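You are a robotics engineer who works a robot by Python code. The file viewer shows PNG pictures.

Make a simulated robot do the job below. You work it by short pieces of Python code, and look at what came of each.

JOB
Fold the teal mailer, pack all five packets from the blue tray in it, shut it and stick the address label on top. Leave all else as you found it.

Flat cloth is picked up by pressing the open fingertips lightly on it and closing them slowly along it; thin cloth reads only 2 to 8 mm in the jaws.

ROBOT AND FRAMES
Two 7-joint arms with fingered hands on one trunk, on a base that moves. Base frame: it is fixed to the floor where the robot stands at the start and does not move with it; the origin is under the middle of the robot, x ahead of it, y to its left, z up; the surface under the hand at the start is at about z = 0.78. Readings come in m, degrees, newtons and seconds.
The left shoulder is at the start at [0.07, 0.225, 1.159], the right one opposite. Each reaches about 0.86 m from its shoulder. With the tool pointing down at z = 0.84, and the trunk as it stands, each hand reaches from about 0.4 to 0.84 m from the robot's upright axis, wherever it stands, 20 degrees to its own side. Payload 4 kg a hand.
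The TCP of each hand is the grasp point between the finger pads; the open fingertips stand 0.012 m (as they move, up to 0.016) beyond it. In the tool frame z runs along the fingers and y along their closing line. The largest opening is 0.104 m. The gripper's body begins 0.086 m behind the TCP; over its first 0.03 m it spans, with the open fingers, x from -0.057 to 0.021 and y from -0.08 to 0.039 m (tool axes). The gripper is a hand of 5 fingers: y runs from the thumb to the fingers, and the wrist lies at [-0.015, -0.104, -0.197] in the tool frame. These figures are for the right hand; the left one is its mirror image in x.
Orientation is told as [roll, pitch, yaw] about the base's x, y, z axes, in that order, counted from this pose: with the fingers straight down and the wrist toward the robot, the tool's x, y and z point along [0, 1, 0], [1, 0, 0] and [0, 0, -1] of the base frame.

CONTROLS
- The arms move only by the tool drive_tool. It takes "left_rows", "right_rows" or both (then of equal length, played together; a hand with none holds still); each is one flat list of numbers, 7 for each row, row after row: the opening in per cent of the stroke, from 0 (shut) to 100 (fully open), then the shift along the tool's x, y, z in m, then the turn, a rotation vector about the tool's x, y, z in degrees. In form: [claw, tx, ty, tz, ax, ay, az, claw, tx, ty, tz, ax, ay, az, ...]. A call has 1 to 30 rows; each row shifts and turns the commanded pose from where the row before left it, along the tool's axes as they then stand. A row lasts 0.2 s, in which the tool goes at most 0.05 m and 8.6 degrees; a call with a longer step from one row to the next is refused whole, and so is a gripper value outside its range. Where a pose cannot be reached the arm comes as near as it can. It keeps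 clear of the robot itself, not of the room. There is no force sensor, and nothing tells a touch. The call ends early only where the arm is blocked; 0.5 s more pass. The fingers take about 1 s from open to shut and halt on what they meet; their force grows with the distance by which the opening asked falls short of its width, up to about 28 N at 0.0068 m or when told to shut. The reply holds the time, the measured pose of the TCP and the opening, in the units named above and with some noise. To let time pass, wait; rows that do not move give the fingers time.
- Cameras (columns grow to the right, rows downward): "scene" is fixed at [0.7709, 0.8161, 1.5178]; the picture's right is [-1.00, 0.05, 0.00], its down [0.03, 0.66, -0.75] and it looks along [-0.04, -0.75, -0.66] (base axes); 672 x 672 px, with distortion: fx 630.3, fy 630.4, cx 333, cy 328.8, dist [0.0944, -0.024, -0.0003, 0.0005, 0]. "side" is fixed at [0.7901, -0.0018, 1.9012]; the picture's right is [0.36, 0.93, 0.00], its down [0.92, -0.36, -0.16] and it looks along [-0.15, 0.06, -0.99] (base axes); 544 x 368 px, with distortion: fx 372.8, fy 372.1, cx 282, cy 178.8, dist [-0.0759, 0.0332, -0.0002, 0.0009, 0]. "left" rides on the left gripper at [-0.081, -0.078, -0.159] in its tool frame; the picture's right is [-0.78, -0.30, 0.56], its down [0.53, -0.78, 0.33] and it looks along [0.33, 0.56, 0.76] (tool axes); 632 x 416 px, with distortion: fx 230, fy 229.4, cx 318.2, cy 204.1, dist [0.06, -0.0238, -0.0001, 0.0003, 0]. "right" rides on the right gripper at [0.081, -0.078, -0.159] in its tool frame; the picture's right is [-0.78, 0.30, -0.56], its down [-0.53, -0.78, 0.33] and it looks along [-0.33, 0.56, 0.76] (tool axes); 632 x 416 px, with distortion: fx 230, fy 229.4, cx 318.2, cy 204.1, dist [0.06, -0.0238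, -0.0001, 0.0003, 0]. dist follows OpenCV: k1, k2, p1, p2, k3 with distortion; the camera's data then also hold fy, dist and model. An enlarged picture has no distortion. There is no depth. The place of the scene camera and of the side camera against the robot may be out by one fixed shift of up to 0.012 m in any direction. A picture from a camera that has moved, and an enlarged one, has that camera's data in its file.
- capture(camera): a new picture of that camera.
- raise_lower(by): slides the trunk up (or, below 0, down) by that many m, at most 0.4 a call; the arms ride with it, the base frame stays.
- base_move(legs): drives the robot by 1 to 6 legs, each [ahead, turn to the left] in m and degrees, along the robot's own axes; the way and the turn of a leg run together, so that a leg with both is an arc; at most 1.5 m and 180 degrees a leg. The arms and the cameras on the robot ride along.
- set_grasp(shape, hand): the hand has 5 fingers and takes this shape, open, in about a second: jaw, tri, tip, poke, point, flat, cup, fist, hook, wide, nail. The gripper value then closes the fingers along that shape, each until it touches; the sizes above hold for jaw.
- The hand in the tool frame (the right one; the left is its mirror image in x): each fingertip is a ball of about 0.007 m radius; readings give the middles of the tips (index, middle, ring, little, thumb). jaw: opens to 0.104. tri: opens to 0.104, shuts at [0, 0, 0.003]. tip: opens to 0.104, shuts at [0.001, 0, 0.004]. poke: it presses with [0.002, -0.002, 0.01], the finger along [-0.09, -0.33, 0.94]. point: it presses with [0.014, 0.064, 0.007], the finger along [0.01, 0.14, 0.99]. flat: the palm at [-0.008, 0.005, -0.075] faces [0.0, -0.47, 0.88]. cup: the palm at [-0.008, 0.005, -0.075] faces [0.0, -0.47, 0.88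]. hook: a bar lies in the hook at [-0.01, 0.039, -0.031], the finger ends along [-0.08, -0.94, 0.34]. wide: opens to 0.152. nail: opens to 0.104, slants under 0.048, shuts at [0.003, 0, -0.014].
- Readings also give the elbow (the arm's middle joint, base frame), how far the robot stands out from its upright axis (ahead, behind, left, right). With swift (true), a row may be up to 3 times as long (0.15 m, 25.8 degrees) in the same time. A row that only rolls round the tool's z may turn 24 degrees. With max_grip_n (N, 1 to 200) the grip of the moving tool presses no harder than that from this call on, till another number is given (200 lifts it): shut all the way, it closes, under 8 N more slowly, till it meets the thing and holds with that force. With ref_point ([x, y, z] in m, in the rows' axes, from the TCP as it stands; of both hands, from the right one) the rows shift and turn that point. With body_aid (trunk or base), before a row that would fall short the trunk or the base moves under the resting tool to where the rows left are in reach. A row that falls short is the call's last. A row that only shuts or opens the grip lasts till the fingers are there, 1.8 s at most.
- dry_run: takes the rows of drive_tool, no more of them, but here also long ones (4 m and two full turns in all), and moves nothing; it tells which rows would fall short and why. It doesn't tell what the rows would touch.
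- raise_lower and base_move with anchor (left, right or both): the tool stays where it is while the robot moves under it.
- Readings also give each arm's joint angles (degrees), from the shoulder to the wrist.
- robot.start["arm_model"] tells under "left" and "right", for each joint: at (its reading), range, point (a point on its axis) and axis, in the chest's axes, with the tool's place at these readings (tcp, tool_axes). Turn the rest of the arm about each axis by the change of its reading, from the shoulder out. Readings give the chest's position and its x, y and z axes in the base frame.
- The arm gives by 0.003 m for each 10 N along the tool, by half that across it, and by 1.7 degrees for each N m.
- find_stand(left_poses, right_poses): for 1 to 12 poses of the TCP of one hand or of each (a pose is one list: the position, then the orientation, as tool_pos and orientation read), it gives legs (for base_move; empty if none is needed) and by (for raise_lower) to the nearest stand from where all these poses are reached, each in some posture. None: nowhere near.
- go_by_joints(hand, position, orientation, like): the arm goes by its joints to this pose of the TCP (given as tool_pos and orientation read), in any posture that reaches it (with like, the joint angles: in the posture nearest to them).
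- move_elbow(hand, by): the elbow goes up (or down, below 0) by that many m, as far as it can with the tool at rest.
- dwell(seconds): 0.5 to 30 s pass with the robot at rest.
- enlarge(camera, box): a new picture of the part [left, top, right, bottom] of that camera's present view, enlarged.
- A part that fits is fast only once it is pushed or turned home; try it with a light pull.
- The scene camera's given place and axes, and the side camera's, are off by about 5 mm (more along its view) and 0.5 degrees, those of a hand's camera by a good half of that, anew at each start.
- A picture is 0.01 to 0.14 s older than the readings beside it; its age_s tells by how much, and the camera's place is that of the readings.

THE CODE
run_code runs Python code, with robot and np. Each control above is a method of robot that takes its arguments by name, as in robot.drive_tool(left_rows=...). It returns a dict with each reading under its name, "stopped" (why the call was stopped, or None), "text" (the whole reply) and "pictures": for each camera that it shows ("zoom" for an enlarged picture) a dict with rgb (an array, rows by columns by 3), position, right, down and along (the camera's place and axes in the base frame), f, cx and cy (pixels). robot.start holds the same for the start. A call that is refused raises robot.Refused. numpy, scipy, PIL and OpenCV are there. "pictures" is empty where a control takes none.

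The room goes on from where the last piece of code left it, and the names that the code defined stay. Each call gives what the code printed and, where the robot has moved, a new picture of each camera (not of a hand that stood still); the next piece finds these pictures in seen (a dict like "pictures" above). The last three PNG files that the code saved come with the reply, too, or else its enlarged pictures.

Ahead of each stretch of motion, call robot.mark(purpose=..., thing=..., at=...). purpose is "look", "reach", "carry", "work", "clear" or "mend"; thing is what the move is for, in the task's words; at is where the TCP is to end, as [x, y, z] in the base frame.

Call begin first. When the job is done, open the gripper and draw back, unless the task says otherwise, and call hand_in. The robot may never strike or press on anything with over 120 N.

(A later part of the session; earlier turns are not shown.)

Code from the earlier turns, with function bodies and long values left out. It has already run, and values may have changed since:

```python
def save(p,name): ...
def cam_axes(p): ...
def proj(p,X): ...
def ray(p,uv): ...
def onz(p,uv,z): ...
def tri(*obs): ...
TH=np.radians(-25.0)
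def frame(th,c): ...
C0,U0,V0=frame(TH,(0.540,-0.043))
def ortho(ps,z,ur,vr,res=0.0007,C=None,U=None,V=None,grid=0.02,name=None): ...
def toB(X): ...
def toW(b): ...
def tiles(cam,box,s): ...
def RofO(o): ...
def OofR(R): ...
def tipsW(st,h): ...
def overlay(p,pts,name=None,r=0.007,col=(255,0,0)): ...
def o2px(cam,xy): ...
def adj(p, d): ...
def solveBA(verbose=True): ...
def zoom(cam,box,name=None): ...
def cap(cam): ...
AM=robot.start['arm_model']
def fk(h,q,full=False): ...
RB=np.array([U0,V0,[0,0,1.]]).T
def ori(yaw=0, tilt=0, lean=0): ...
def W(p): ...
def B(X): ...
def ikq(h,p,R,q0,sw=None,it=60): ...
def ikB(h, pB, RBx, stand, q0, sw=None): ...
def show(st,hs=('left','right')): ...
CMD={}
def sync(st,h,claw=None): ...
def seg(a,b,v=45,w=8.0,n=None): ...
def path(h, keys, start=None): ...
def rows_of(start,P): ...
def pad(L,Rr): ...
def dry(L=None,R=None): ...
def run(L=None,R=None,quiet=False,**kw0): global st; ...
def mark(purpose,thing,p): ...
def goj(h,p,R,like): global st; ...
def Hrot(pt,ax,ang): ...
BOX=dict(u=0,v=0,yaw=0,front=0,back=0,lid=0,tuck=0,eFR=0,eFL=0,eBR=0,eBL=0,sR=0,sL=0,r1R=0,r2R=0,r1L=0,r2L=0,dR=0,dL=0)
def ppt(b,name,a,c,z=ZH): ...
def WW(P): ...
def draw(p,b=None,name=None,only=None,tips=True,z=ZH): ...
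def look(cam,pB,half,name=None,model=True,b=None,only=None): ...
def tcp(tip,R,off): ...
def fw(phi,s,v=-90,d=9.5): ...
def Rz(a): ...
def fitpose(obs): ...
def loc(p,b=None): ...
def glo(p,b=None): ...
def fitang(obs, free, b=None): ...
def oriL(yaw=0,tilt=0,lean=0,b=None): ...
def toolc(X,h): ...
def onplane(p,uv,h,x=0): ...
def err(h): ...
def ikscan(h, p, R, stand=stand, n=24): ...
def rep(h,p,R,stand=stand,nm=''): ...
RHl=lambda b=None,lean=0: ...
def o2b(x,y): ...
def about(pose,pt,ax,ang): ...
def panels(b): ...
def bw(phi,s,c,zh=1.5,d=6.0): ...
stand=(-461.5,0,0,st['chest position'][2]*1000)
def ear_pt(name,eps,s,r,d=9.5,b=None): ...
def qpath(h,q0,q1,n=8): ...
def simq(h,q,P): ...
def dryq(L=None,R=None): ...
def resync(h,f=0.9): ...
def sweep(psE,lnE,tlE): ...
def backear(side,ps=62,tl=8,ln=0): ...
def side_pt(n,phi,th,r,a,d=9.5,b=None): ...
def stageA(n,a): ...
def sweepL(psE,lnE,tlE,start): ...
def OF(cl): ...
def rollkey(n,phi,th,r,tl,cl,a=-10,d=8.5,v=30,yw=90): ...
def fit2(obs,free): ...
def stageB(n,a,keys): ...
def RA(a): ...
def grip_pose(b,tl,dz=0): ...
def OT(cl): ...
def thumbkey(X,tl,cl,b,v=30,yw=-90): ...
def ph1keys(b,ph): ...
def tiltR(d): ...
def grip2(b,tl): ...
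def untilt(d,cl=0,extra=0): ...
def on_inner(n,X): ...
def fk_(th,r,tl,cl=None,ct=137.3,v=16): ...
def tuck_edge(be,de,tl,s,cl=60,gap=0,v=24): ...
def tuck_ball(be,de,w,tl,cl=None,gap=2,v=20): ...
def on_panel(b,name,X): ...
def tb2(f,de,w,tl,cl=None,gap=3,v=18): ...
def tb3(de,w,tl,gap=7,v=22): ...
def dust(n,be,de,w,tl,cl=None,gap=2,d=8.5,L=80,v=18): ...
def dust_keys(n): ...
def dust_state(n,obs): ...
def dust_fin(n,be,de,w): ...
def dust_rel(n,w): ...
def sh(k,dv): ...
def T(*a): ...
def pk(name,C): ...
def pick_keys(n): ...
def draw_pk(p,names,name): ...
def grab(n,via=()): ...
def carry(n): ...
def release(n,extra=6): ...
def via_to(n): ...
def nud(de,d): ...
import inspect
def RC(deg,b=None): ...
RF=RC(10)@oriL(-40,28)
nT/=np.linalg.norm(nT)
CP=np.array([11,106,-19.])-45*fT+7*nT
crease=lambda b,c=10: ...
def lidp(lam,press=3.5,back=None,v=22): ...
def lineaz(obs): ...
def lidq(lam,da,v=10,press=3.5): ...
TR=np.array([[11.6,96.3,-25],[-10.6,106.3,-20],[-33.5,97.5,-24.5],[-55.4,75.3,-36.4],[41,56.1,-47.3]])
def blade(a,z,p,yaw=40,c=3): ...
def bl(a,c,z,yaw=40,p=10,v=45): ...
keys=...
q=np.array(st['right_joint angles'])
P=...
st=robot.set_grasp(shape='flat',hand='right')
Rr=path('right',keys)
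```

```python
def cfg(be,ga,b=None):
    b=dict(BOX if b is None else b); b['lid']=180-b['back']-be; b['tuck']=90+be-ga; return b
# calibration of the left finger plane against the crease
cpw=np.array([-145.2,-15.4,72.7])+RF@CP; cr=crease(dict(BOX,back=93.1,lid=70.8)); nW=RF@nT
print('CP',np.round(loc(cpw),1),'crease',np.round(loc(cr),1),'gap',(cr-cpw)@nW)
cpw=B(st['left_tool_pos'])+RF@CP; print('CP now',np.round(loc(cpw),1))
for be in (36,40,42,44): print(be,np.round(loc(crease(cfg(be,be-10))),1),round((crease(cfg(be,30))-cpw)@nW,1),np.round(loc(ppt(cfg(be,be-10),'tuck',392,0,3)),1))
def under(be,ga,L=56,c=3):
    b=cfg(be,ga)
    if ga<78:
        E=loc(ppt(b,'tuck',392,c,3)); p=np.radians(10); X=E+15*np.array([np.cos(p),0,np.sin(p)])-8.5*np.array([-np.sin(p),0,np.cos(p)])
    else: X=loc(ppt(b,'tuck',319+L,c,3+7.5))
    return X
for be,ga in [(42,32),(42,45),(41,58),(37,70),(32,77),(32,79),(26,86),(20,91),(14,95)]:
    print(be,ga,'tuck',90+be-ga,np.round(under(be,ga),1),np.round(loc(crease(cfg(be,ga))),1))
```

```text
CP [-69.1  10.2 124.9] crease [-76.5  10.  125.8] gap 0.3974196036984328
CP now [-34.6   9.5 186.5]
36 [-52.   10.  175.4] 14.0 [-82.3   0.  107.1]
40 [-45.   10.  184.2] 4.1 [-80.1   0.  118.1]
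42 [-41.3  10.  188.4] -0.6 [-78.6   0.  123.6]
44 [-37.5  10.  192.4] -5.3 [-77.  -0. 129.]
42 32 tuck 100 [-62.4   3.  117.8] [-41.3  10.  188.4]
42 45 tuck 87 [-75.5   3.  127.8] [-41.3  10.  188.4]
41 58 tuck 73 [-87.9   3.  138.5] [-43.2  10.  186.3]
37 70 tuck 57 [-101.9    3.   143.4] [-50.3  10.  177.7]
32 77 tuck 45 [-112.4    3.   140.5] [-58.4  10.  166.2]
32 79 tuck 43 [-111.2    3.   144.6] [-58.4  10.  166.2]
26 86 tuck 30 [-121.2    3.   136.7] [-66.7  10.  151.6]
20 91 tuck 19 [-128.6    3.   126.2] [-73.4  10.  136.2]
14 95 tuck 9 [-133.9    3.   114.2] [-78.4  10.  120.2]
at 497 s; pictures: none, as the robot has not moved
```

```python
PL0=CMD['left'][0].copy(); C0=crease(cfg(41.7,30))
def hold(be,dz=0): return (PL0+crease(cfg(be,30))-C0+[0,0,dz],RF,100)
def und(be,ga,dz=5,v=20,L=56):
    X=under(be,ga,L); return bl(X[0],X[1],X[2]+dz,v=v)
Rr=path('right',[bl(-90,3,98.5,v=18),bl(-74,3,100,v=16),bl(-66,3,110,v=14),und(42,32,v=14),und(42,45,v=12),und(41.7,58,v=12)])
t=dry(None,Rr)
if 'every row' in t:
    mark('mend','tuck flap of the mailer',Rr[-1][0]); run(None,Rr); print(st['right_fingertips'],st['left_fingertips'])
    for X in tipsW(st,'right'): print(np.round(loc(B(X)),1))
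    bb=cfg(41.7,58)
    s3=look('scene',glo((-45,80,130)),110,'a.png',b=bb,only=['tuck','front','lid','sL'])
    l1=look('left',glo((-90,0,140)),110,'b.png',b=bb,only=['tuck','front'])
    r1=look('right',glo((-90,0,135)),130,'c.png',b=bb,only=['tuck','front'])
```

```text
dry 9 rows: every row is in reach
right fingertips at the last pose, as now bent (base frame): [[0.399, 0.001, 0.917], [0.413, -0.019, 0.92], [0.408, -0.042, 0.921], [0.388, -0.068, 0.926], [0.349, 0.02, 0.912]]
right tcp [  49707.    65120.9 -187691.8] z [ 0.526  0.258 -0.81 ] y [0.628 0.525 0.575] w 0.0 q [5.8, 50.9, -87.4, 123.7, 107.1, 50.4, -89.1] el [  49523.   64711. -187480.]
   tips [[49748.1, 65175.1, -187621.9], [49769.3, 65161.2, -187618.9], [49774.6, 65139.6, -187617.4], [49766.8, 65105.8, -187613.3], [49694.9, 65170.5, -187625.7]]
   err [  49891.6   65180.1 -187756.7] [-0.3  0.2 -0.2]
[[0.0124, 0.0944, -0.021], [-0.0114, 0.1021, -0.0159], [-0.0321, 0.0949, -0.0199], [-0.0555, 0.0747, -0.0361], [0.0396, 0.0564, -0.0471]] [[-0.0119, 0.0955, -0.0249], [0.0111, 0.106, -0.0201], [0.0331, 0.0967, -0.025], [0.0554, 0.0753, -0.0364], [-0.041, 0.0561, -0.0473]]
[  44905.3   68672.7 -187621.9]
[  44927.4   68660.4 -187618.9]
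[  44934.2   68639.2 -187617.4]
[  44928.9   68605.  -187613.3]
[  44852.6   68664.2 -187625.7]
Traceback (most recent call last):
  File "code186", line 11, in <module>
    s3=look('scene',glo((-45,80,130)),110,'a.png',b=bb,only=['tuck','front','lid','sL'])
  File "code20", line 46, in look
    z=zoom(cam,[cx-hx,cy-hy,cx+hx,cy+hy])
  File "code13", line 5, in zoom
    p=robot.enlarge(camera=cam,box=[int(b) for b in box])['pictures']['zoom']
      ~~~~~~~~~~~~~^^^^^^^^^^^^^^^^^^^^^^^^^^^^^^^^^^^^^^
Refused: 673 is not a number from 0 to 672
at 499 s; pictures: scene, right, side
```

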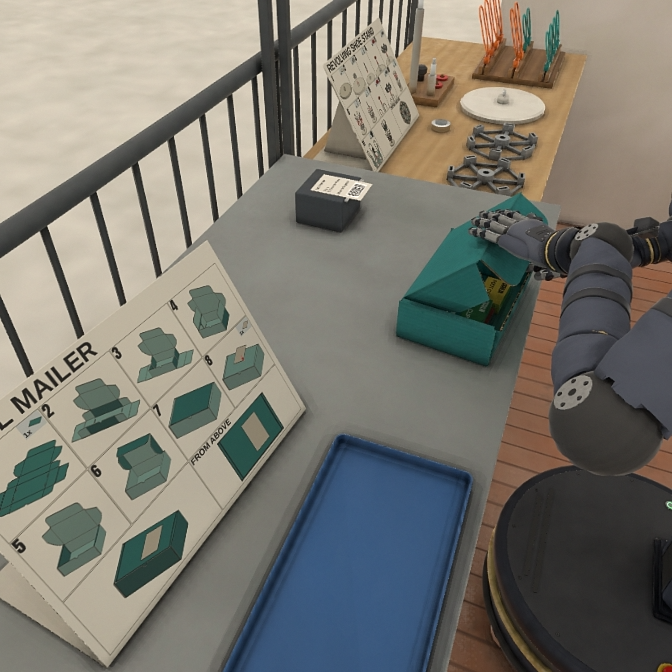

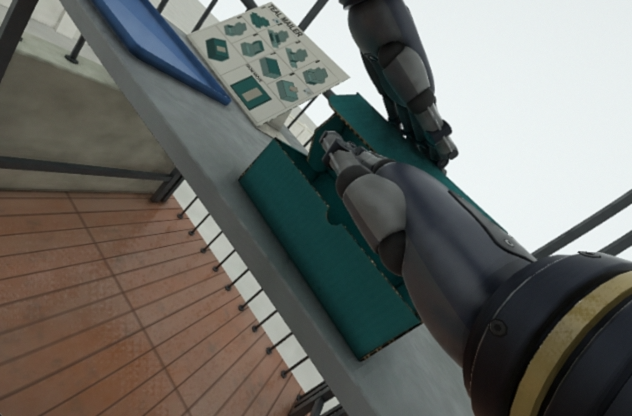

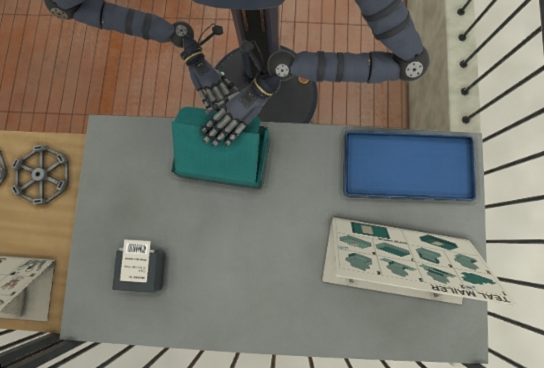

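```python
CR0=C0.copy()
import linecache,re
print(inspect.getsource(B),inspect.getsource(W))
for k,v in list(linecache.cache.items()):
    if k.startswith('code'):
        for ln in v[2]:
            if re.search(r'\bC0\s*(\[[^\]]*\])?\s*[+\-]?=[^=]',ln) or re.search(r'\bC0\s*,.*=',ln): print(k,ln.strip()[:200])
print(np.array(st['left_tool_pos'])-RB@(cpw-RF@CP)/1000)
```

```text
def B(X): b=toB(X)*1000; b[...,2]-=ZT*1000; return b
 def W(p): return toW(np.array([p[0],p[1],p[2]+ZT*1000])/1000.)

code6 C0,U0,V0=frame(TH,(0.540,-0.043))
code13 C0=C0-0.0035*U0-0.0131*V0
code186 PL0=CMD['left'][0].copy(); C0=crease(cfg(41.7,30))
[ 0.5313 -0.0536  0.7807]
at 499 s; pictures: none, as the robot has not moved
```

```python
C0,_U,_V=frame(TH,(0.540,-0.043)); C0=C0-0.0035*U0-0.0131*V0; print(C0,np.round(B(st['left_tool_pos']),1),np.round(cpw-RF@CP,1))
def hold(be,dz=0): return (PL0+crease(cfg(be,30))-CR0+[0,0,dz],RF,100)
show(st,['right']); print(np.round(B(st['right_tool_pos'])-CMD['right'][0],1))
for X in tipsW(st,'right'): print(np.round(loc(B(X)),1))
bb=cfg(41.7,58)
s3=look('scene',glo((-45,80,130)),110,'a.png',b=bb,only=['tuck','front','lid','sL'])
l1=look('left',glo((-90,0,140)),110,'b.png',b=bb,only=['tuck','front'])
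r1=look('right',glo((-90,0,135)),130,'c.png',b=bb,only=['tuck','front'])
```

```text
[ 0.5313 -0.0534  0.    ] [-110.7  -18.8  134.5] [-110.8  -18.6  134.3]
right tcp [-183.9  -60.9   65.1] z [ 0.526  0.258 -0.81 ] y [0.628 0.525 0.575] w 0.0 q [5.8, 50.9, -87.4, 123.7, 107.1, 50.4, -89.1] el [-368. -471.  277.]
   tips [[-142.8, -6.8, 135.0], [-121.6, -20.7, 138.0], [-116.4, -42.3, 139.4], [-124.1, -76.1, 143.6], [-196.0, -11.4, 131.2]]
[ 0.7 -1.7  0.2]
[-114.5   36.1  135. ]
[-92.4  23.7 138. ]
[-85.6   2.6 139.4]
[-90.9 -31.7 143.6]
[-167.3   27.6  131.2]
at 499 s; pictures: a.png, b.png, c.png
```

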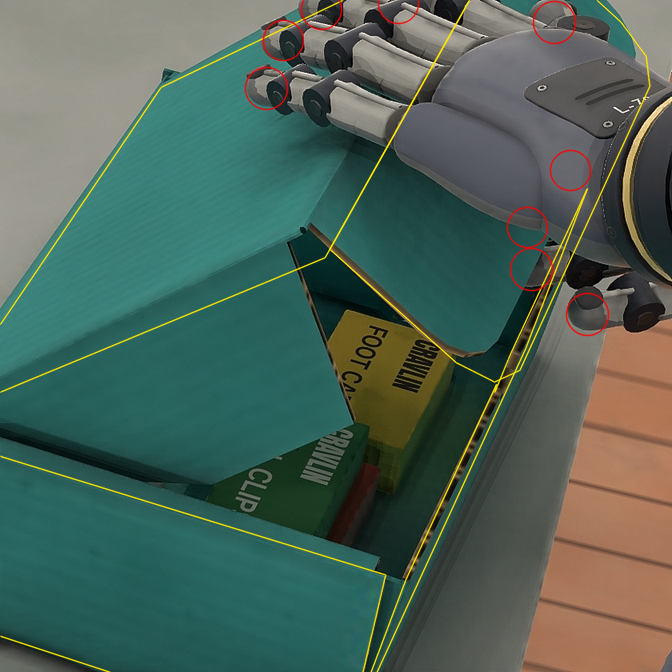

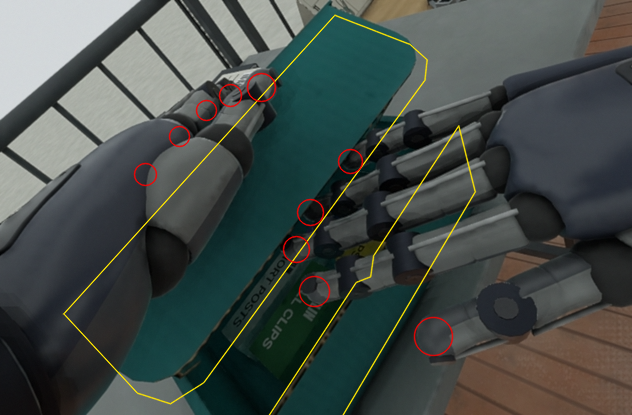

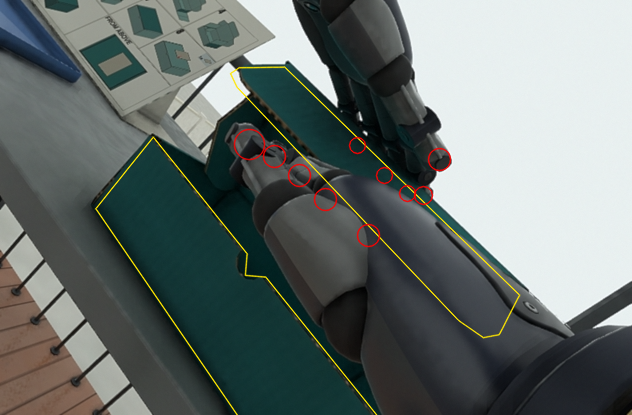

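```python
t1=look('side',glo((0,0,110)),130,'c.png',model=False)
s4=look('scene',glo((0,105,120)),110,'a.png',model=False)
obs=[(s3,(303,229),'lid',319,118,0),(s3,(500,341),'tuck',392,93,0),(l1,(331,3),'lid',319,-118,0),(l1,(185,371),'tuck',392,93,0),(l1,(412,68),'tuck',392,-93,0),(r1,(288,62),'lid',319,118,0)]
r=fitang(obs,['back','lid','tuck'],bb)
b2=dict(bb,**r); draw(s4,b2,'b.png',only=['tuck','front','lid','sL','back'])
print(np.round(loc(crease(b2)),1),np.round(loc(ppt(b2,'tuck',392,0,3)),1))
```

```text
{'back': np.float64(92.0), 'lid': np.float64(43.7), 'tuck': np.float64(75.4)} res mm [ 0.1  1.4  2.3  1.6 -3.4  0.3  0.3 -1.2 -0.3  0.7  0.5 -0.6]
[-35.1  10.  193.1] [-96.7   0.  151.9]
at 499 s; pictures: c.png, a.png, b.png
```

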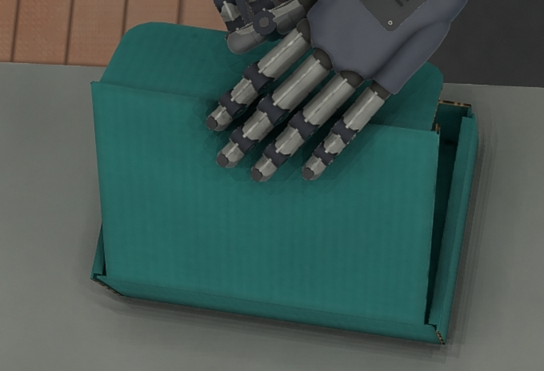

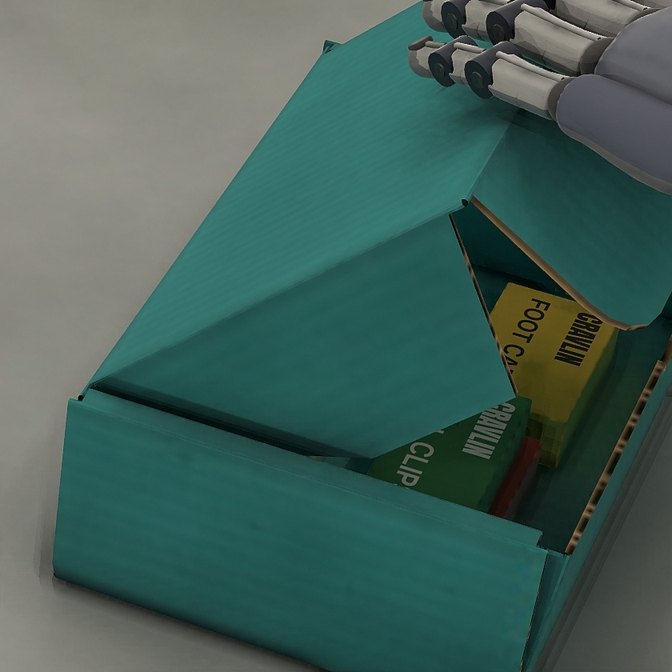

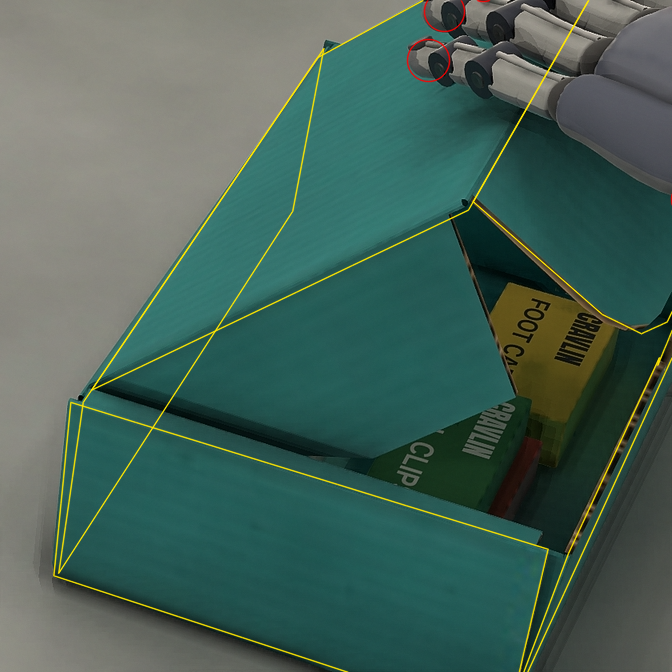

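```python
BOX.update(r); CR0=crease(cfg(44.3,30))
seq=[(42.5,63),(39.5,69),(36,75),(32.5,80),(29,84),(26,87)]
L=[hold(be) for be,ga in seq]
def und2(be,ga,L_=52,dz=2):
    b=cfg(be,ga); X=loc(ppt(b,'tuck',319+L_,3,3+7.5))
    E=loc(ppt(b,'tuck',392,3,3)); X[2]=min(X[2],E[2]-7.5+3.0)
    return blade(X[0],X[2]+dz,10)
Rr=[und2(be,ga) for be,ga in seq]
print([np.round(loc(P[0]+P[1]@TR[2]),1) for P in [CMD['right']]+Rr]); print([np.round(P[0]) for P in [CMD['left']]+L])
t=dry(L,Rr)
if 'every row' in t:
    mark('mend','tuck flap of the mailer',Rr[-1][0]); run(L,Rr); print(st['right_fingertips'],st['left_fingertips'])
    for X in tipsW(st,'right'): print(np.round(loc(B(X)),1))
    bb=cfg(*seq[-1])
    s3=look('scene',glo((-45,80,130)),120,'a.png',b=bb,only=['tuck','front','lid','sL'])
    l1=look('left',glo((-110,0,140)),110,'b.png',b=bb,only=['tuck','front'])
    t1=look('side',glo((-30,0,110)),140,'c.png',b=bb,only=['tuck','lid'])
```

```text
[array([-86.6,   3. , 144.9]), array([-80.7,   3. , 150.4]), array([-89.2,   3. , 151. ]), array([-97.7,   3. , 150.6]), array([-105. ,    3. ,  148.7]), array([-111. ,    3. ,  144.7]), array([-115.6,    3. ,  139.9])]
[array([-114.,  -17.,  136.]), array([-117.,  -16.,  132.]), array([-123.,  -16.,  126.]), array([-129.,  -15.,  118.]), array([-134.,  -15.,  110.]), array([-139.,  -15.,  102.]), array([-143.,  -14.,   94.])]
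dry 6 rows: every row is in reach
left fingertips at the last pose, as now bent (base frame): [[0.421, -0.086, 0.932], [0.446, -0.088, 0.928], [0.463, -0.071, 0.926], [0.475, -0.04, 0.927], [0.379, -0.054, 0.942]]
right fingertips at the last pose, as now bent (base frame): [[0.374, 0.015, 0.912], [0.388, -0.005, 0.915], [0.383, -0.027, 0.916], [0.362, -0.054, 0.92], [0.324, 0.035, 0.907]]
left tcp [-142.6  -15.8   92.8] z [ 0.181 -0.323 -0.929] y [ 0.704 -0.617  0.352] w 0.0 q [28.0, 41.9, -87.4, 128.1, -16.5, -46.8, 66.3] el [-271.  431.  269.]
   tips [[-87.9, -75.7, 149.2], [-63.9, -66.7, 147.5], [-56.3, -43.6, 146.2], [-58.1, -10.7, 146.7], [-139.8, -64.6, 161.2]]
right tcp [-212.6  -58.2   61.8] z [ 0.532  0.259 -0.806] y [0.627 0.519 0.581] w 0.0 q [2.1, 50.2, -89.1, 123.2, 101.9, 53.1, -88.2] el [-386. -467.  270.]
   tips [[-172.1, -4.7, 132.6], [-149.0, -17.2, 137.4], [-145.4, -40.3, 136.6], [-152.5, -73.5, 141.8], [-224.8, -8.9, 128.0]]
   err [ 0.9 -1.4 -1.4] [-0.5 -0.2  0.1]
   err [ 0.8 -1.1  1.9] [-0.  -0.1 -0.5]
[[0.0125, 0.0943, -0.0216], [-0.0113, 0.1051, -0.0165], [-0.0321, 0.0949, -0.0199], [-0.0557, 0.0762, -0.0365], [0.0396, 0.0564, -0.0471]] [[-0.012, 0.0952, -0.0232], [0.0111, 0.106, -0.0201], [0.0331, 0.0967, -0.025], [0.0554, 0.0753, -0.0364], [-0.041, 0.0561, -0.0473]]
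[-143.9   36.   132.6]
[-120.    25.2  137.4]
[-114.7    2.5  136.6]
[-119.4  -31.2  141.8]
[-196.2   28.   128. ]
at 501 s; pictures: scene, right, left, side, a.png, b.png, c.png
```

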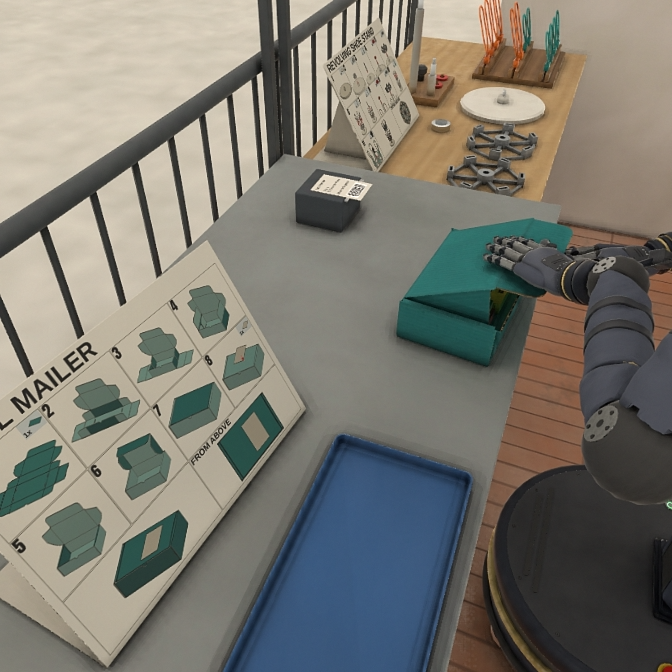

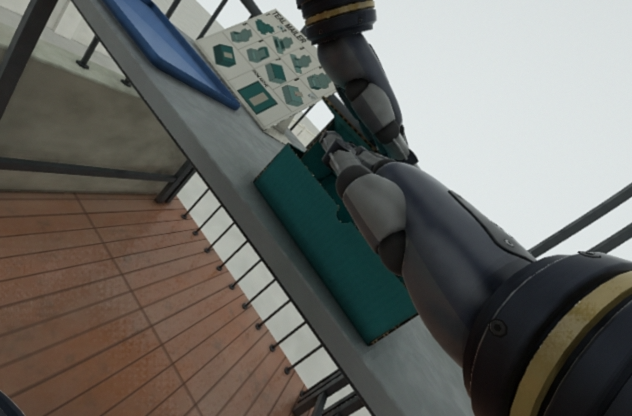

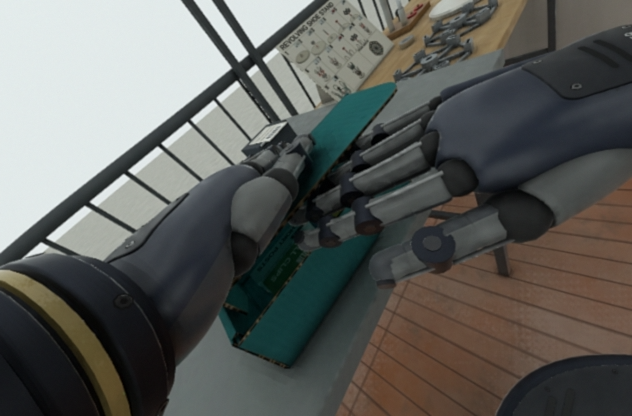

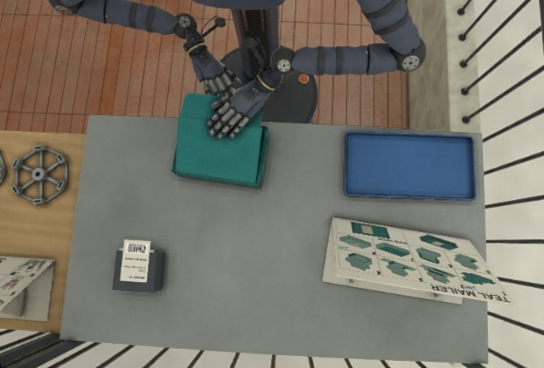

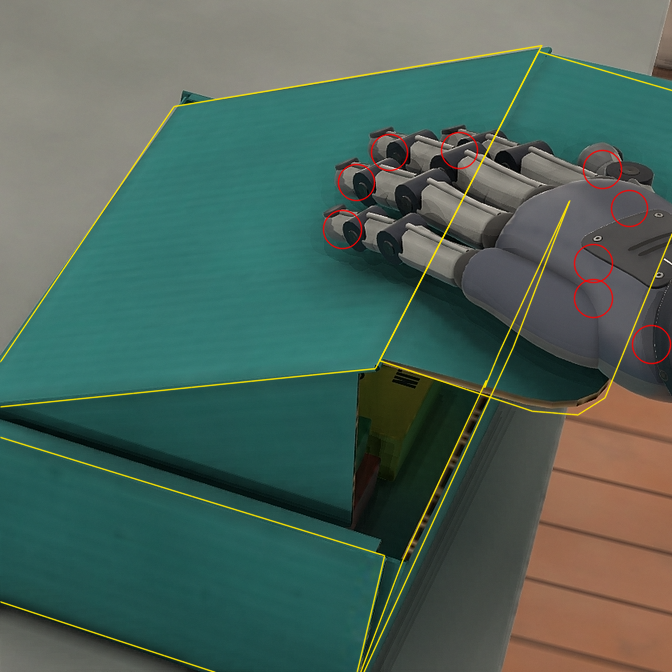

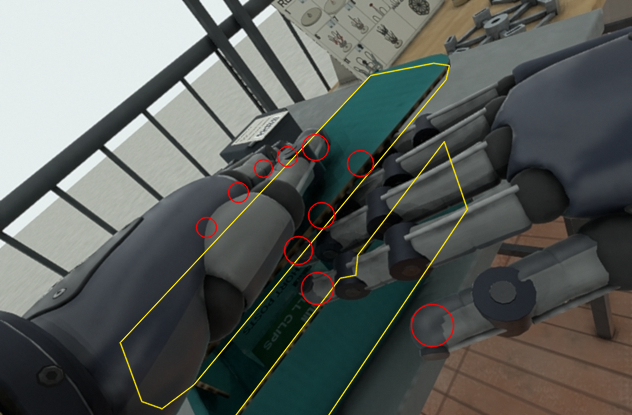

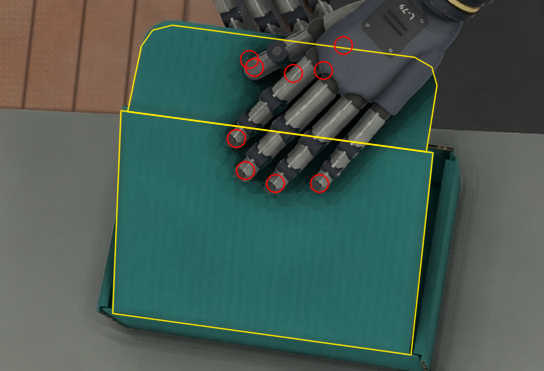

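```python
seq=[(22.5,87),(19,87.5),(15.5,88),(12.5,88.5),(10.5,89)]
L=[hold(be) for be,ga in seq]; Rr=[und2(be,ga) for be,ga in seq]
print([np.round(loc(P[0]+P[1]@TR[2]),1) for P in [CMD['right']]+Rr]); print([np.round(P[0]) for P in [CMD['left']]+L])
t=dry(L,Rr)
if 'every row' in t:
    mark('mend','tuck flap of the mailer',Rr[-1][0]); run(L,Rr); print(st['right_fingertips'],st['left_fingertips'])
    for X in tipsW(st,'right'): print(np.round(loc(B(X)),1))
    bb=cfg(*seq[-1])
    s3=look('scene',glo((-55,80,110)),120,'a.png',b=bb,only=['tuck','front','lid','sL'])
    l1=look('left',glo((-110,0,110)),110,'b.png',b=bb,only=['tuck','front'])
    t1=look('side',glo((-30,0,110)),140,'c.png',b=bb,only=['tuck','lid'])
```

```text
[array([-115.6,    3. ,  139.9]), array([-119.6,    3. ,  131.1]), array([-123.1,    3. ,  122.5]), array([-126.1,    3. ,  113.6]), array([-128.2,    3. ,  106. ]), array([-129.4,    3. ,  101. ])]
[array([-143.,  -14.,   94.]), array([-148.,  -14.,   85.]), array([-151.,  -14.,   76.]), array([-154.,  -14.,   67.]), array([-156.,  -13.,   59.]), array([-157.,  -13.,   53.])]
dry 5 rows: every row is in reach
left fingertips at the last pose, as now bent (base frame): [[0.409, -0.079, 0.889], [0.434, -0.081, 0.887], [0.451, -0.064, 0.885], [0.463, -0.033, 0.886], [0.366, -0.047, 0.901]]
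right fingertips at the last pose, as now bent (base frame): [[0.361, 0.022, 0.873], [0.377, 0.002, 0.877], [0.371, -0.021, 0.877], [0.35, -0.047, 0.882], [0.312, 0.041, 0.868]]
left tcp [-155.   -15.4   54.1] z [ 0.18  -0.324 -0.929] y [ 0.704 -0.617  0.352] w 0.0 q [23.2, 41.0, -88.0, 122.3, -24.7, -42.2, 70.3] el [-288.  427.  257.]
   tips [[-100.4, -75.2, 111.3], [-76.3, -66.9, 108.8], [-67.8, -44.3, 107.4], [-70.4, -11.2, 107.6], [-150.9, -63.4, 122.1]]
right tcp [-227.   -56.    20.5] z [ 0.526  0.258 -0.811] y [0.631 0.52  0.575] w 0.0 q [1.6, 47.1, -91.2, 114.7, 96.7, 54.1, -81.4] el [-386. -456.  258.]
   tips [[-186.0, -2.3, 90.8], [-162.9, -14.7, 95.6], [-160.3, -40.6, 101.0], [-166.8, -71.0, 95.7], [-238.7, -6.5, 86.7]]
   err [ 2.3 -2.   0.9] [-0.5 -0.1  0. ]
   err [ 0.2  0.1 -0.5] [-0.2  0.3 -0.4]
[[0.0125, 0.0943, -0.0216], [-0.0113, 0.1051, -0.0165], [-0.0344, 0.0964, -0.0262], [-0.0549, 0.0734, -0.0332], [0.0396, 0.0564, -0.0471]] [[-0.0122, 0.0955, -0.0239], [0.0107, 0.1065, -0.0199], [0.0329, 0.098, -0.0244], [0.0548, 0.0759, -0.0358], [-0.0396, 0.0565, -0.0468]]
[-157.9   37.4   90.8]
[-134.    26.6   95.6]
[-129.6    1.1  101. ]
[-133.8  -29.8   95.7]
[-210.3   29.3   86.7]
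at 502 s; pictures: scene, right, left, side, a.png, b.png, c.png
```

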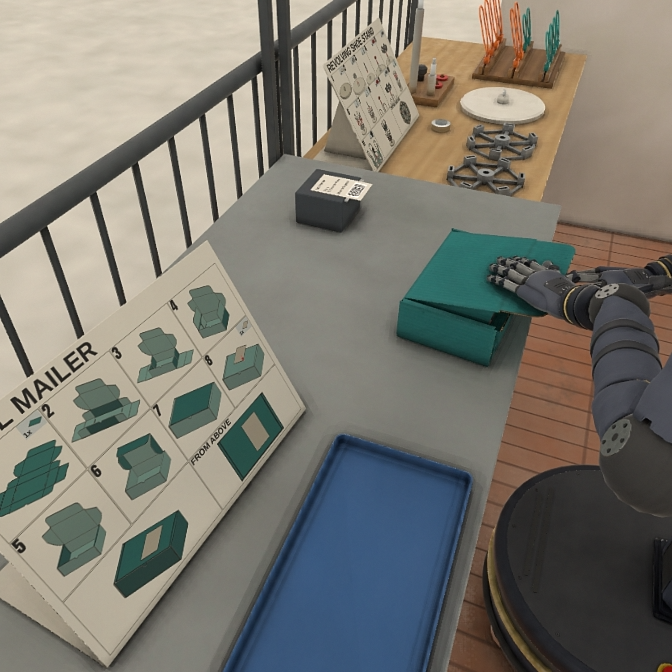

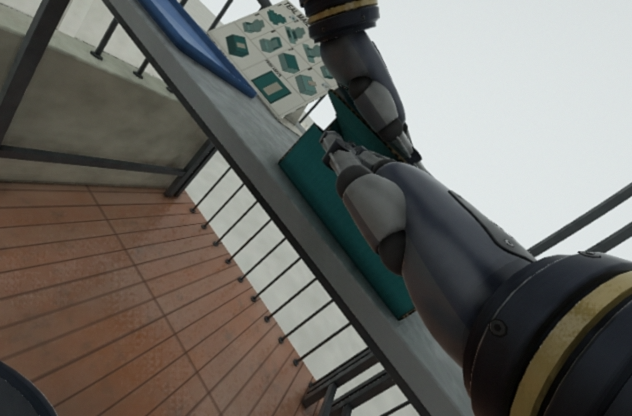

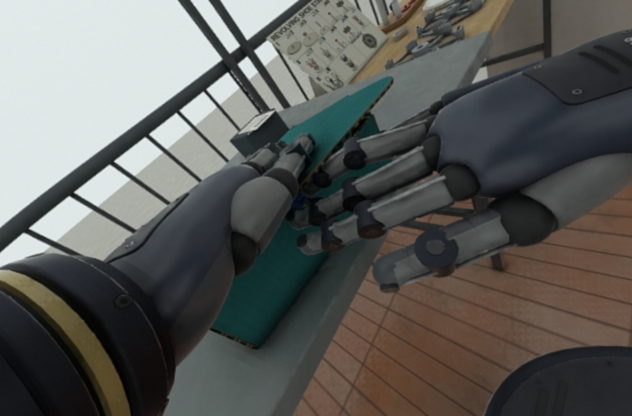

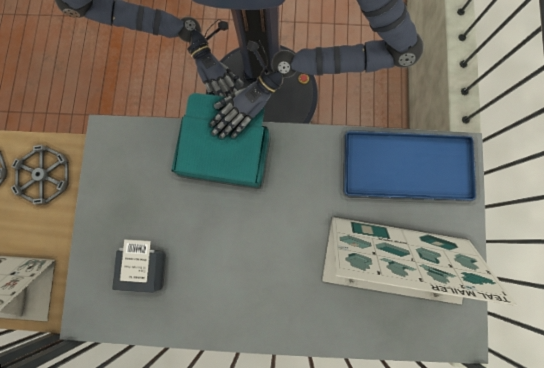

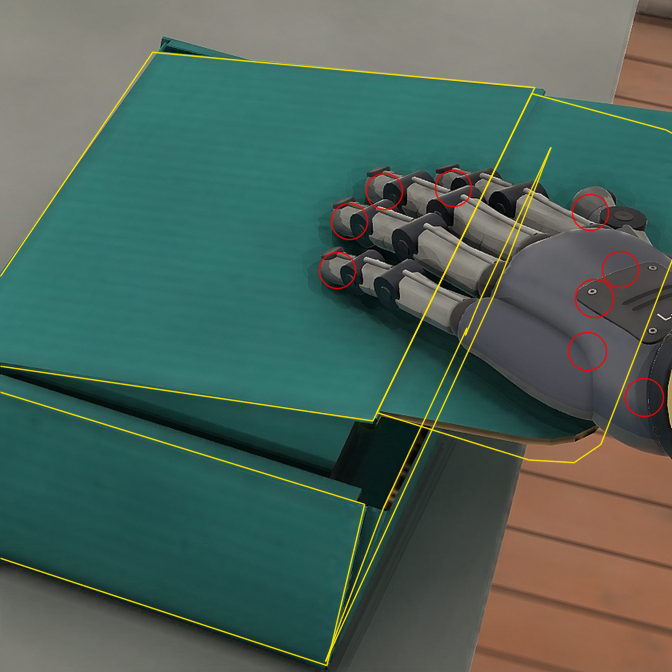

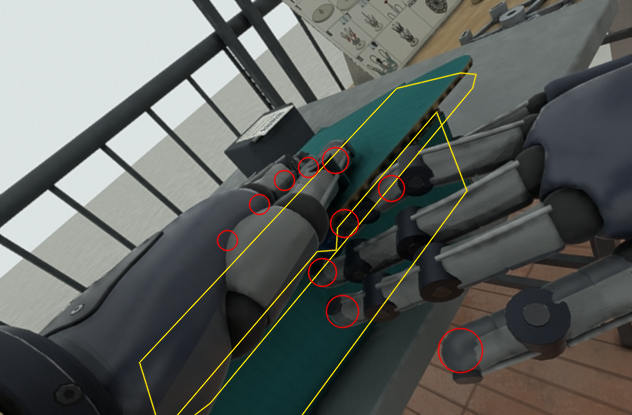

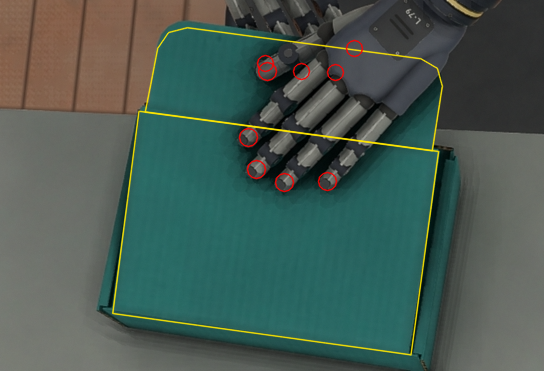

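```python
L=[hold(be) for be in (14,19,25,31,37,42)]
t=dry(L)
if 'every row' in t:
    mark('mend','lid of the mailer',L[-1][0]); run(L); print(st['right_fingertips'],st['left_fingertips'])
    bb=cfg(36,70)
    s3=look('scene',glo((-45,80,130)),120,'a.png',b=bb,only=['tuck','front','lid','sL'])
    l1=look('left',glo((-100,0,140)),130,'b.png',b=bb,only=['tuck','front'])
    t1=look('side',glo((-30,0,110)),140,'c.png',b=bb,only=['tuck','lid'])
```

```text
dry 6 rows: every row is in reach
left fingertips at the last pose, as now bent (base frame): [[0.443, -0.099, 0.968], [0.469, -0.101, 0.965], [0.486, -0.084, 0.963], [0.497, -0.053, 0.965], [0.402, -0.067, 0.979]]
left tcp [-116.   -16.6  129.1] z [ 0.175 -0.316 -0.933] y [ 0.706 -0.62   0.342] w 0.0 q [35.6, 41.7, -86.5, 130.9, -6.5, -50.1, 63.8] el [-243.  431.  288.]
   tips [[-60.8, -77.1, 186.8], [-37.3, -68.3, 182.7], [-29.4, -46.2, 180.9], [-31.6, -12.4, 182.1], [-111.4, -65.3, 196.6]]
   err [ 2.2 -0.3 -1.9] [-0.   0.2  0. ]
[[0.0119, 0.0941, -0.0216], [-0.0113, 0.1051, -0.0165], [-0.0335, 0.0979, -0.0239], [-0.0532, 0.0713, -0.0308], [0.0396, 0.0564, -0.0471]] [[-0.0122, 0.0962, -0.0251], [0.0107, 0.106, -0.0199], [0.0322, 0.0972, -0.0238], [0.0548, 0.0751, -0.036], [-0.0396, 0.0565, -0.0468]]
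at 504 s; pictures: scene, left, side, a.png, b.png, c.png
```

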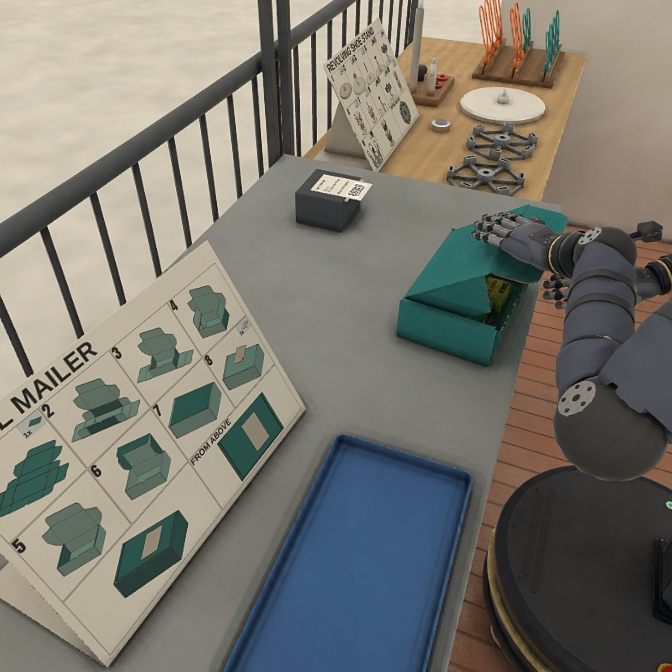

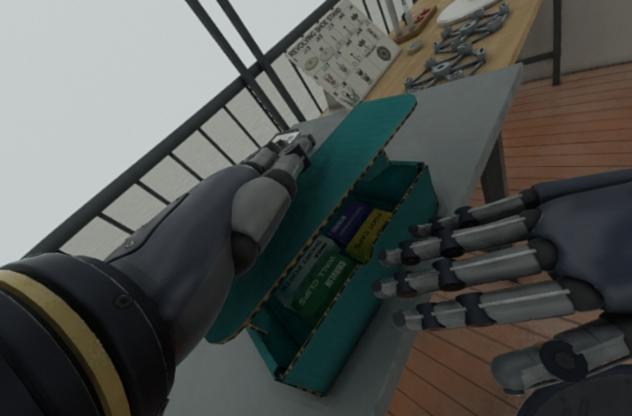

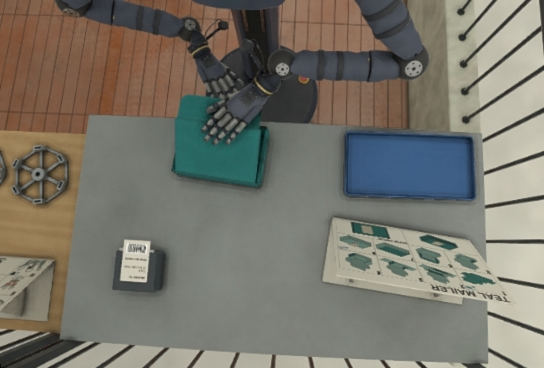

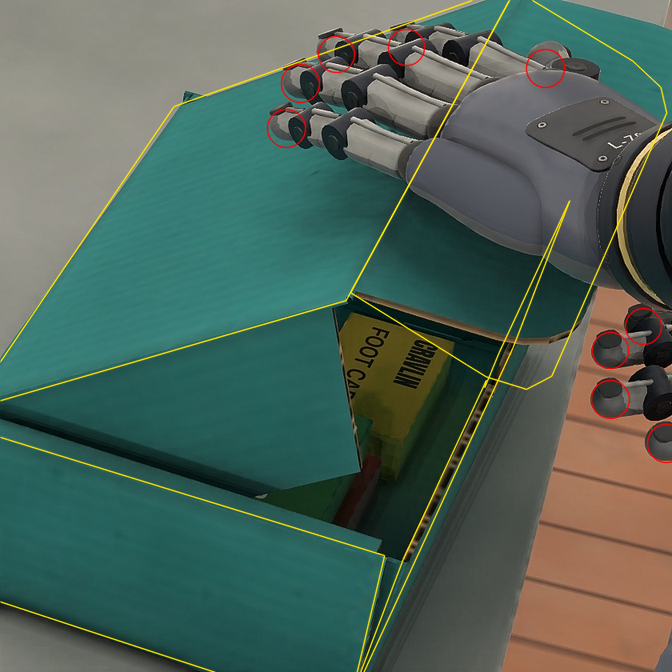

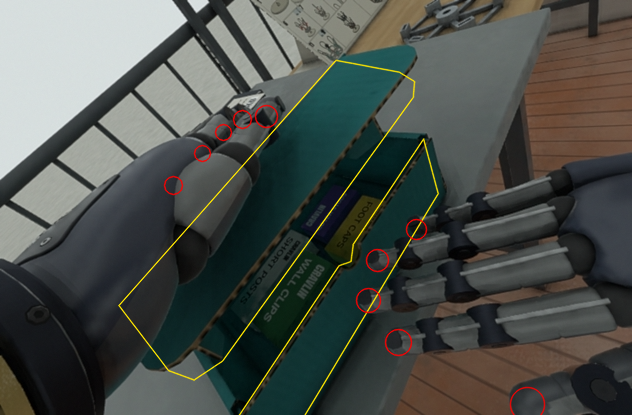

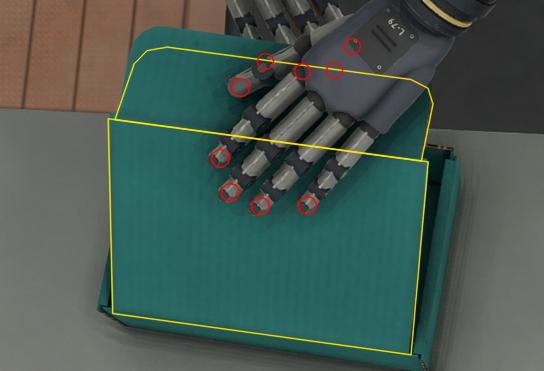

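```python
obs=[(s3,(348,297),'lid',319,118,0),(s3,(181,108),'lid',160,-118,0),(t1,(108,118),'lid',319,-118,0),(t1,(428,160),'lid',319,118,0),(s3,(580,330),'tuck',392,93,0),(l1,(403,78),'tuck',392,-93,0),(t1,(163,26),'tuck',392,-93,0)]
r=fitang(obs,['back','lid','tuck'],bb); BOX.update(r)
print('beta',180-BOX['back']-BOX['lid'],np.round(loc(crease(BOX)),1),np.round(loc(ppt(BOX,'tuck',392,0,0)),1))
TL=np.array([[-12,96,-25],[10.7,106.2,-20],[33,97.3,-24.3],[55,75.3,-36.2],[-40,56.3,-47]])
def lpose(a,z,p,c=3,yaw=-40,v=45):
    R=RC(p)@oriL(yaw,28); return (tcp(glo((a,c,z)),R,TL[2]),R,100,v)
hg=loc(ppt(BOX,'lid',160,0,0)); print('hinge',hg)
p=np.radians(50); E=np.array([hg[0]+2,hg[2]+1])+17*np.array([np.cos(p),-np.sin(p)])+7.5*np.array([np.sin(p),np.cos(p)]); print(E)
L=path('left',[lpose(35,178,20),lpose(72,135,36),lpose(E[0]+3,E[1]+18,48,v=30),lpose(E[0]+1,E[1]+1,50,v=15)])
Rr=path('right',[bl(-150,3,108,p=8,v=25),bl(-160,3,140,p=2,v=35),bl(-152,3,180,p=-6,v=40),bl(-128,3,198,p=-12,v=32),bl(-106,3,194,p=-15,v=24)])
print(len(L),len(Rr))
(L2,R2),n=pad(L,Rr)
for (qq,e,m),(q2,e2,m2),P,Q in zip(simq('left',np.array(st['left_joint angles']),L2),simq('right',np.array(st['right_joint angles']),R2),L2,R2):
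    f=lambda P,x: np.round(loc(P[0]+P[1]@np.array(x,float))).astype(int).tolist()
    print('L ring',f(P,TL[2]),'th',f(P,TL[4]),'cam',f(P,[-81,-78,-159]),'heel',f(P,[-20,-52,-100]),round(m),round(e,4),'| R ring',f(Q,TR[2]),'th',f(Q,TR[4]),'cam',f(Q,[81,-78,-159]),round(m2),round(e2,4))
t=dry(L,Rr)
```

```text
{'back': np.float64(93.8), 'lid': np.float64(49.4), 'tuck': np.float64(43.9)} res mm [-0.  -1.3 -1.5 -1.4 -1.  -0.9 -0.3  0.  -0.3  1.7  4.9 -4.5 -1.   3.4]
beta 36.811671168052634 [-51.3  10.  177.2] [-123.6    0.   167.5]
hinge [77.2048  0.     81.0289]
[95.8775 73.827 ]
7 9
L ring [18, 4, 181] th [-62, -21, 203] cam [-205, 57, 278] heel [-140, 71, 220] 14 0.0 | R ring [-140, 3, 105] th [-223, 30, 92] cam [-383, -49, 103] 28 0.0
L ring [35, 3, 178] th [-43, -23, 207] cam [-178, 56, 295] heel [-119, 70, 230] 17 0.0 | R ring [-150, 3, 108] th [-233, 30, 97] cam [-393, -49, 111] 27 0.0
L ring [54, 3, 157] th [-18, -23, 196] cam [-140, 56, 302] heel [-90, 70, 230] 23 0.0 | R ring [-155, 3, 124] th [-239, 30, 117] cam [-398, -49, 139] 21 0.0
L ring [72, 3, 135] th [5, -23, 184] cam [-101, 56, 306] heel [-61, 70, 228] 30 0.0 | R ring [-160, 3, 140] th [-244, 30, 138] cam [-402, -49, 168] 15 0.0
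L ring [86, 3, 113] th [25, -23, 169] cam [-68, 56, 301] heel [-37, 70, 220] 37 0.0 | R ring [-156, 3, 160] th [-240, 30, 164] cam [-395, -49, 205] 8 0.0
L ring [99, 3, 92] th [44, -23, 154] cam [-35, 56, 295] heel [-12, 70, 210] 45 0.0 | R ring [-152, 3, 180] th [-236, 30, 189] cam [-388, -49, 241] 2 0.0
L ring [97, 3, 75] th [44, -23, 139] cam [-30, 56, 282] heel [-10, 70, 197] 48 0.0 | R ring [-140, 3, 189] th [-223, 30, 203] cam [-372, -49, 263] 0 0.0198
L ring [97, 3, 75] th [44, -23, 139] cam [-30, 56, 282] heel [-10, 70, 197] 48 0.0 | R ring [-128, 3, 198] th [-210, 30, 216] cam [-356, -49, 284] 0 0.054
L ring [97, 3, 75] th [44, -23, 139] cam [-30, 56, 282] heel [-10, 70, 197] 48 0.0 | R ring [-106, 3, 194] th [-187, 30, 216] cam [-329, -49, 291] 0 0.056
dry 9 rows: right hand would fall short: row 7, 8, 9 (row 7: joint 4 at its end (1 is at the shoulder); short by 0.012 m and 2.0 degrees; the last pose is in reach with the trunk moved by 0.05 m; with body_aid the robot looks for a place from which the rows are in reach)
left fingertips at the last pose, as now bent (base frame): [[0.536, -0.153, 0.878], [0.554, -0.152, 0.86], [0.569, -0.133, 0.855], [0.582, -0.103, 0.859], [0.511, -0.131, 0.919]]
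right fingertips at the last pose, as now bent (base frame): [[0.381, 0.012, 0.979], [0.395, -0.009, 0.973], [0.391, -0.032, 0.975], [0.367, -0.057, 0.971], [0.
at 504 s; pictures: scene, side
```

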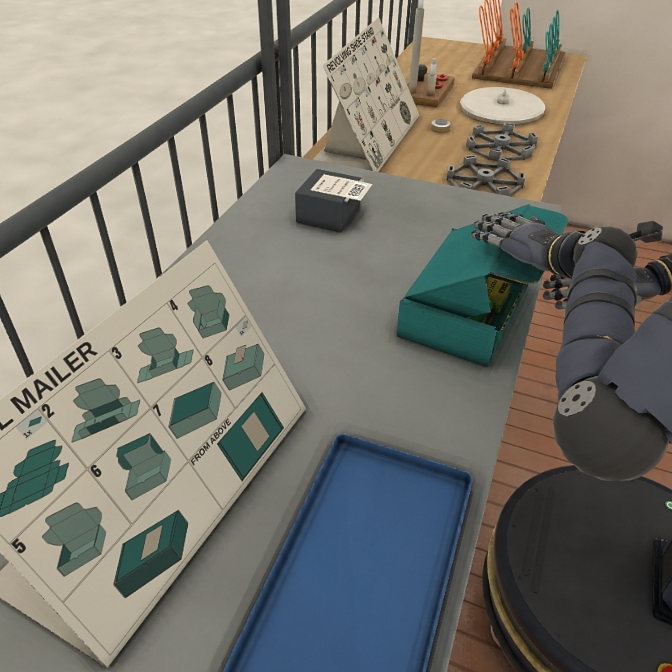

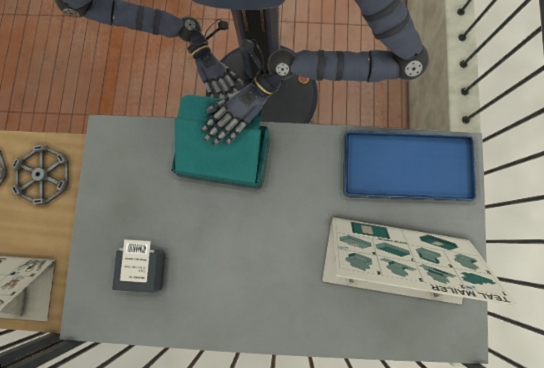

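```python
Rr=path('right',[bl(-146,3,110,p=9,v=25),bl(-153,3,142,p=7,v=35),bl(-148,3,176,p=5,v=36),bl(-130,3,188,p=4,v=22),bl(-104,3,187,p=3,v=14)])
L=path('left',[lpose(35,178,20),lpose(72,135,36),lpose(E[0]+3,E[1]+18,48,v=30),lpose(E[0]+3,E[1]+3,50,v=15)])
(L2,R2),n=pad(L,Rr)
print([round(m) for q,e,m in simq('right',np.array(st['right_joint angles']),R2)])
t=dry(L,Rr)
if 'every row' in t:
    mark('mend','tuck flap of the mailer',Rr[-1][0]); run(L,Rr)
    for h in ('left','right'): print([np.round(loc(B(X)),1).tolist() for X in tipsW(st,h)])
    s3=look('scene',glo((-15,40,130)),140,'a.png',only=['tuck','front','lid','sL'])
    r1=look('right',glo((-90,0,150)),130,'b.png',only=['tuck','front'])
    t1=look('side',glo((0,0,110)),150,'c.png',only=['tuck','lid'])
```

```text
[27, 23, 19, 14, 10, 7, 7, 7]
dry 8 rows: every row is in reach
left fingertips at the last pose, as now bent (base frame): [[0.538, -0.154, 0.88], [0.556, -0.153, 0.862], [0.571, -0.134, 0.857], [0.584, -0.104, 0.861], [0.513, -0.132, 0.921]]
right fingertips at the last pose, as now bent (base frame): [[0.383, 0.01, 0.962], [0.398, -0.01, 0.964], [0.393, -0.033, 0.968], [0.37, -0.059, 0.961], [0.333, 0.03, 0.964]]
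left tcp [-28.8 -26.1  93.7] z [-0.464 -0.272 -0.843] y [ 0.751 -0.626 -0.211] w 0.0 q [61.3, 30.4, -92.0, 95.5, 75.6, -41.2, 35.3] el [-137.  376.  356.]
   tips [[49.4, -88.4, 100.6], [65.1, -79.2, 82.8], [70.4, -56.9, 77.3], [70.1, -23.2, 81.1], [16.8, -77.7, 140.8]]
right tcp [-209.7  -57.6  117.9] z [ 0.431  0.267 -0.862] y [0.692 0.515 0.506] w 0.0 q [4.4, 54.3, -86.9, 137.5, 120.2, 53.4, -101.2] el [-371. -481.  288.]
   tips [[-160.8, -5.2, 183.7], [-137.6, -17.1, 185.7], [-132.9, -40.8, 189.3], [-142.0, -72.2, 185.7], [-213.9, -8.9, 185.5]]
   err [ 3.4 -0.8  0.1] [-0.3 -0.2 -0.1]
   err [ 1.4 -0.3  2.3] [-0.1 -0.2 -0.4]
[[83.1, -31.4, 100.6], [98.1, -21.0, 82.8], [101.7, 1.6, 77.3], [99.0, 35.1, 81.1], [49.8, -23.1, 140.8]]
[[-132.6, 36.3, 183.7], [-108.6, 26.2, 185.7], [-102.2, 2.8, 189.3], [-108.9, -29.2, 185.7], [-185.4, 28.8, 185.5]]
at 506 s; pictures: scene, right, left, side, a.png, b.png, c.png
```

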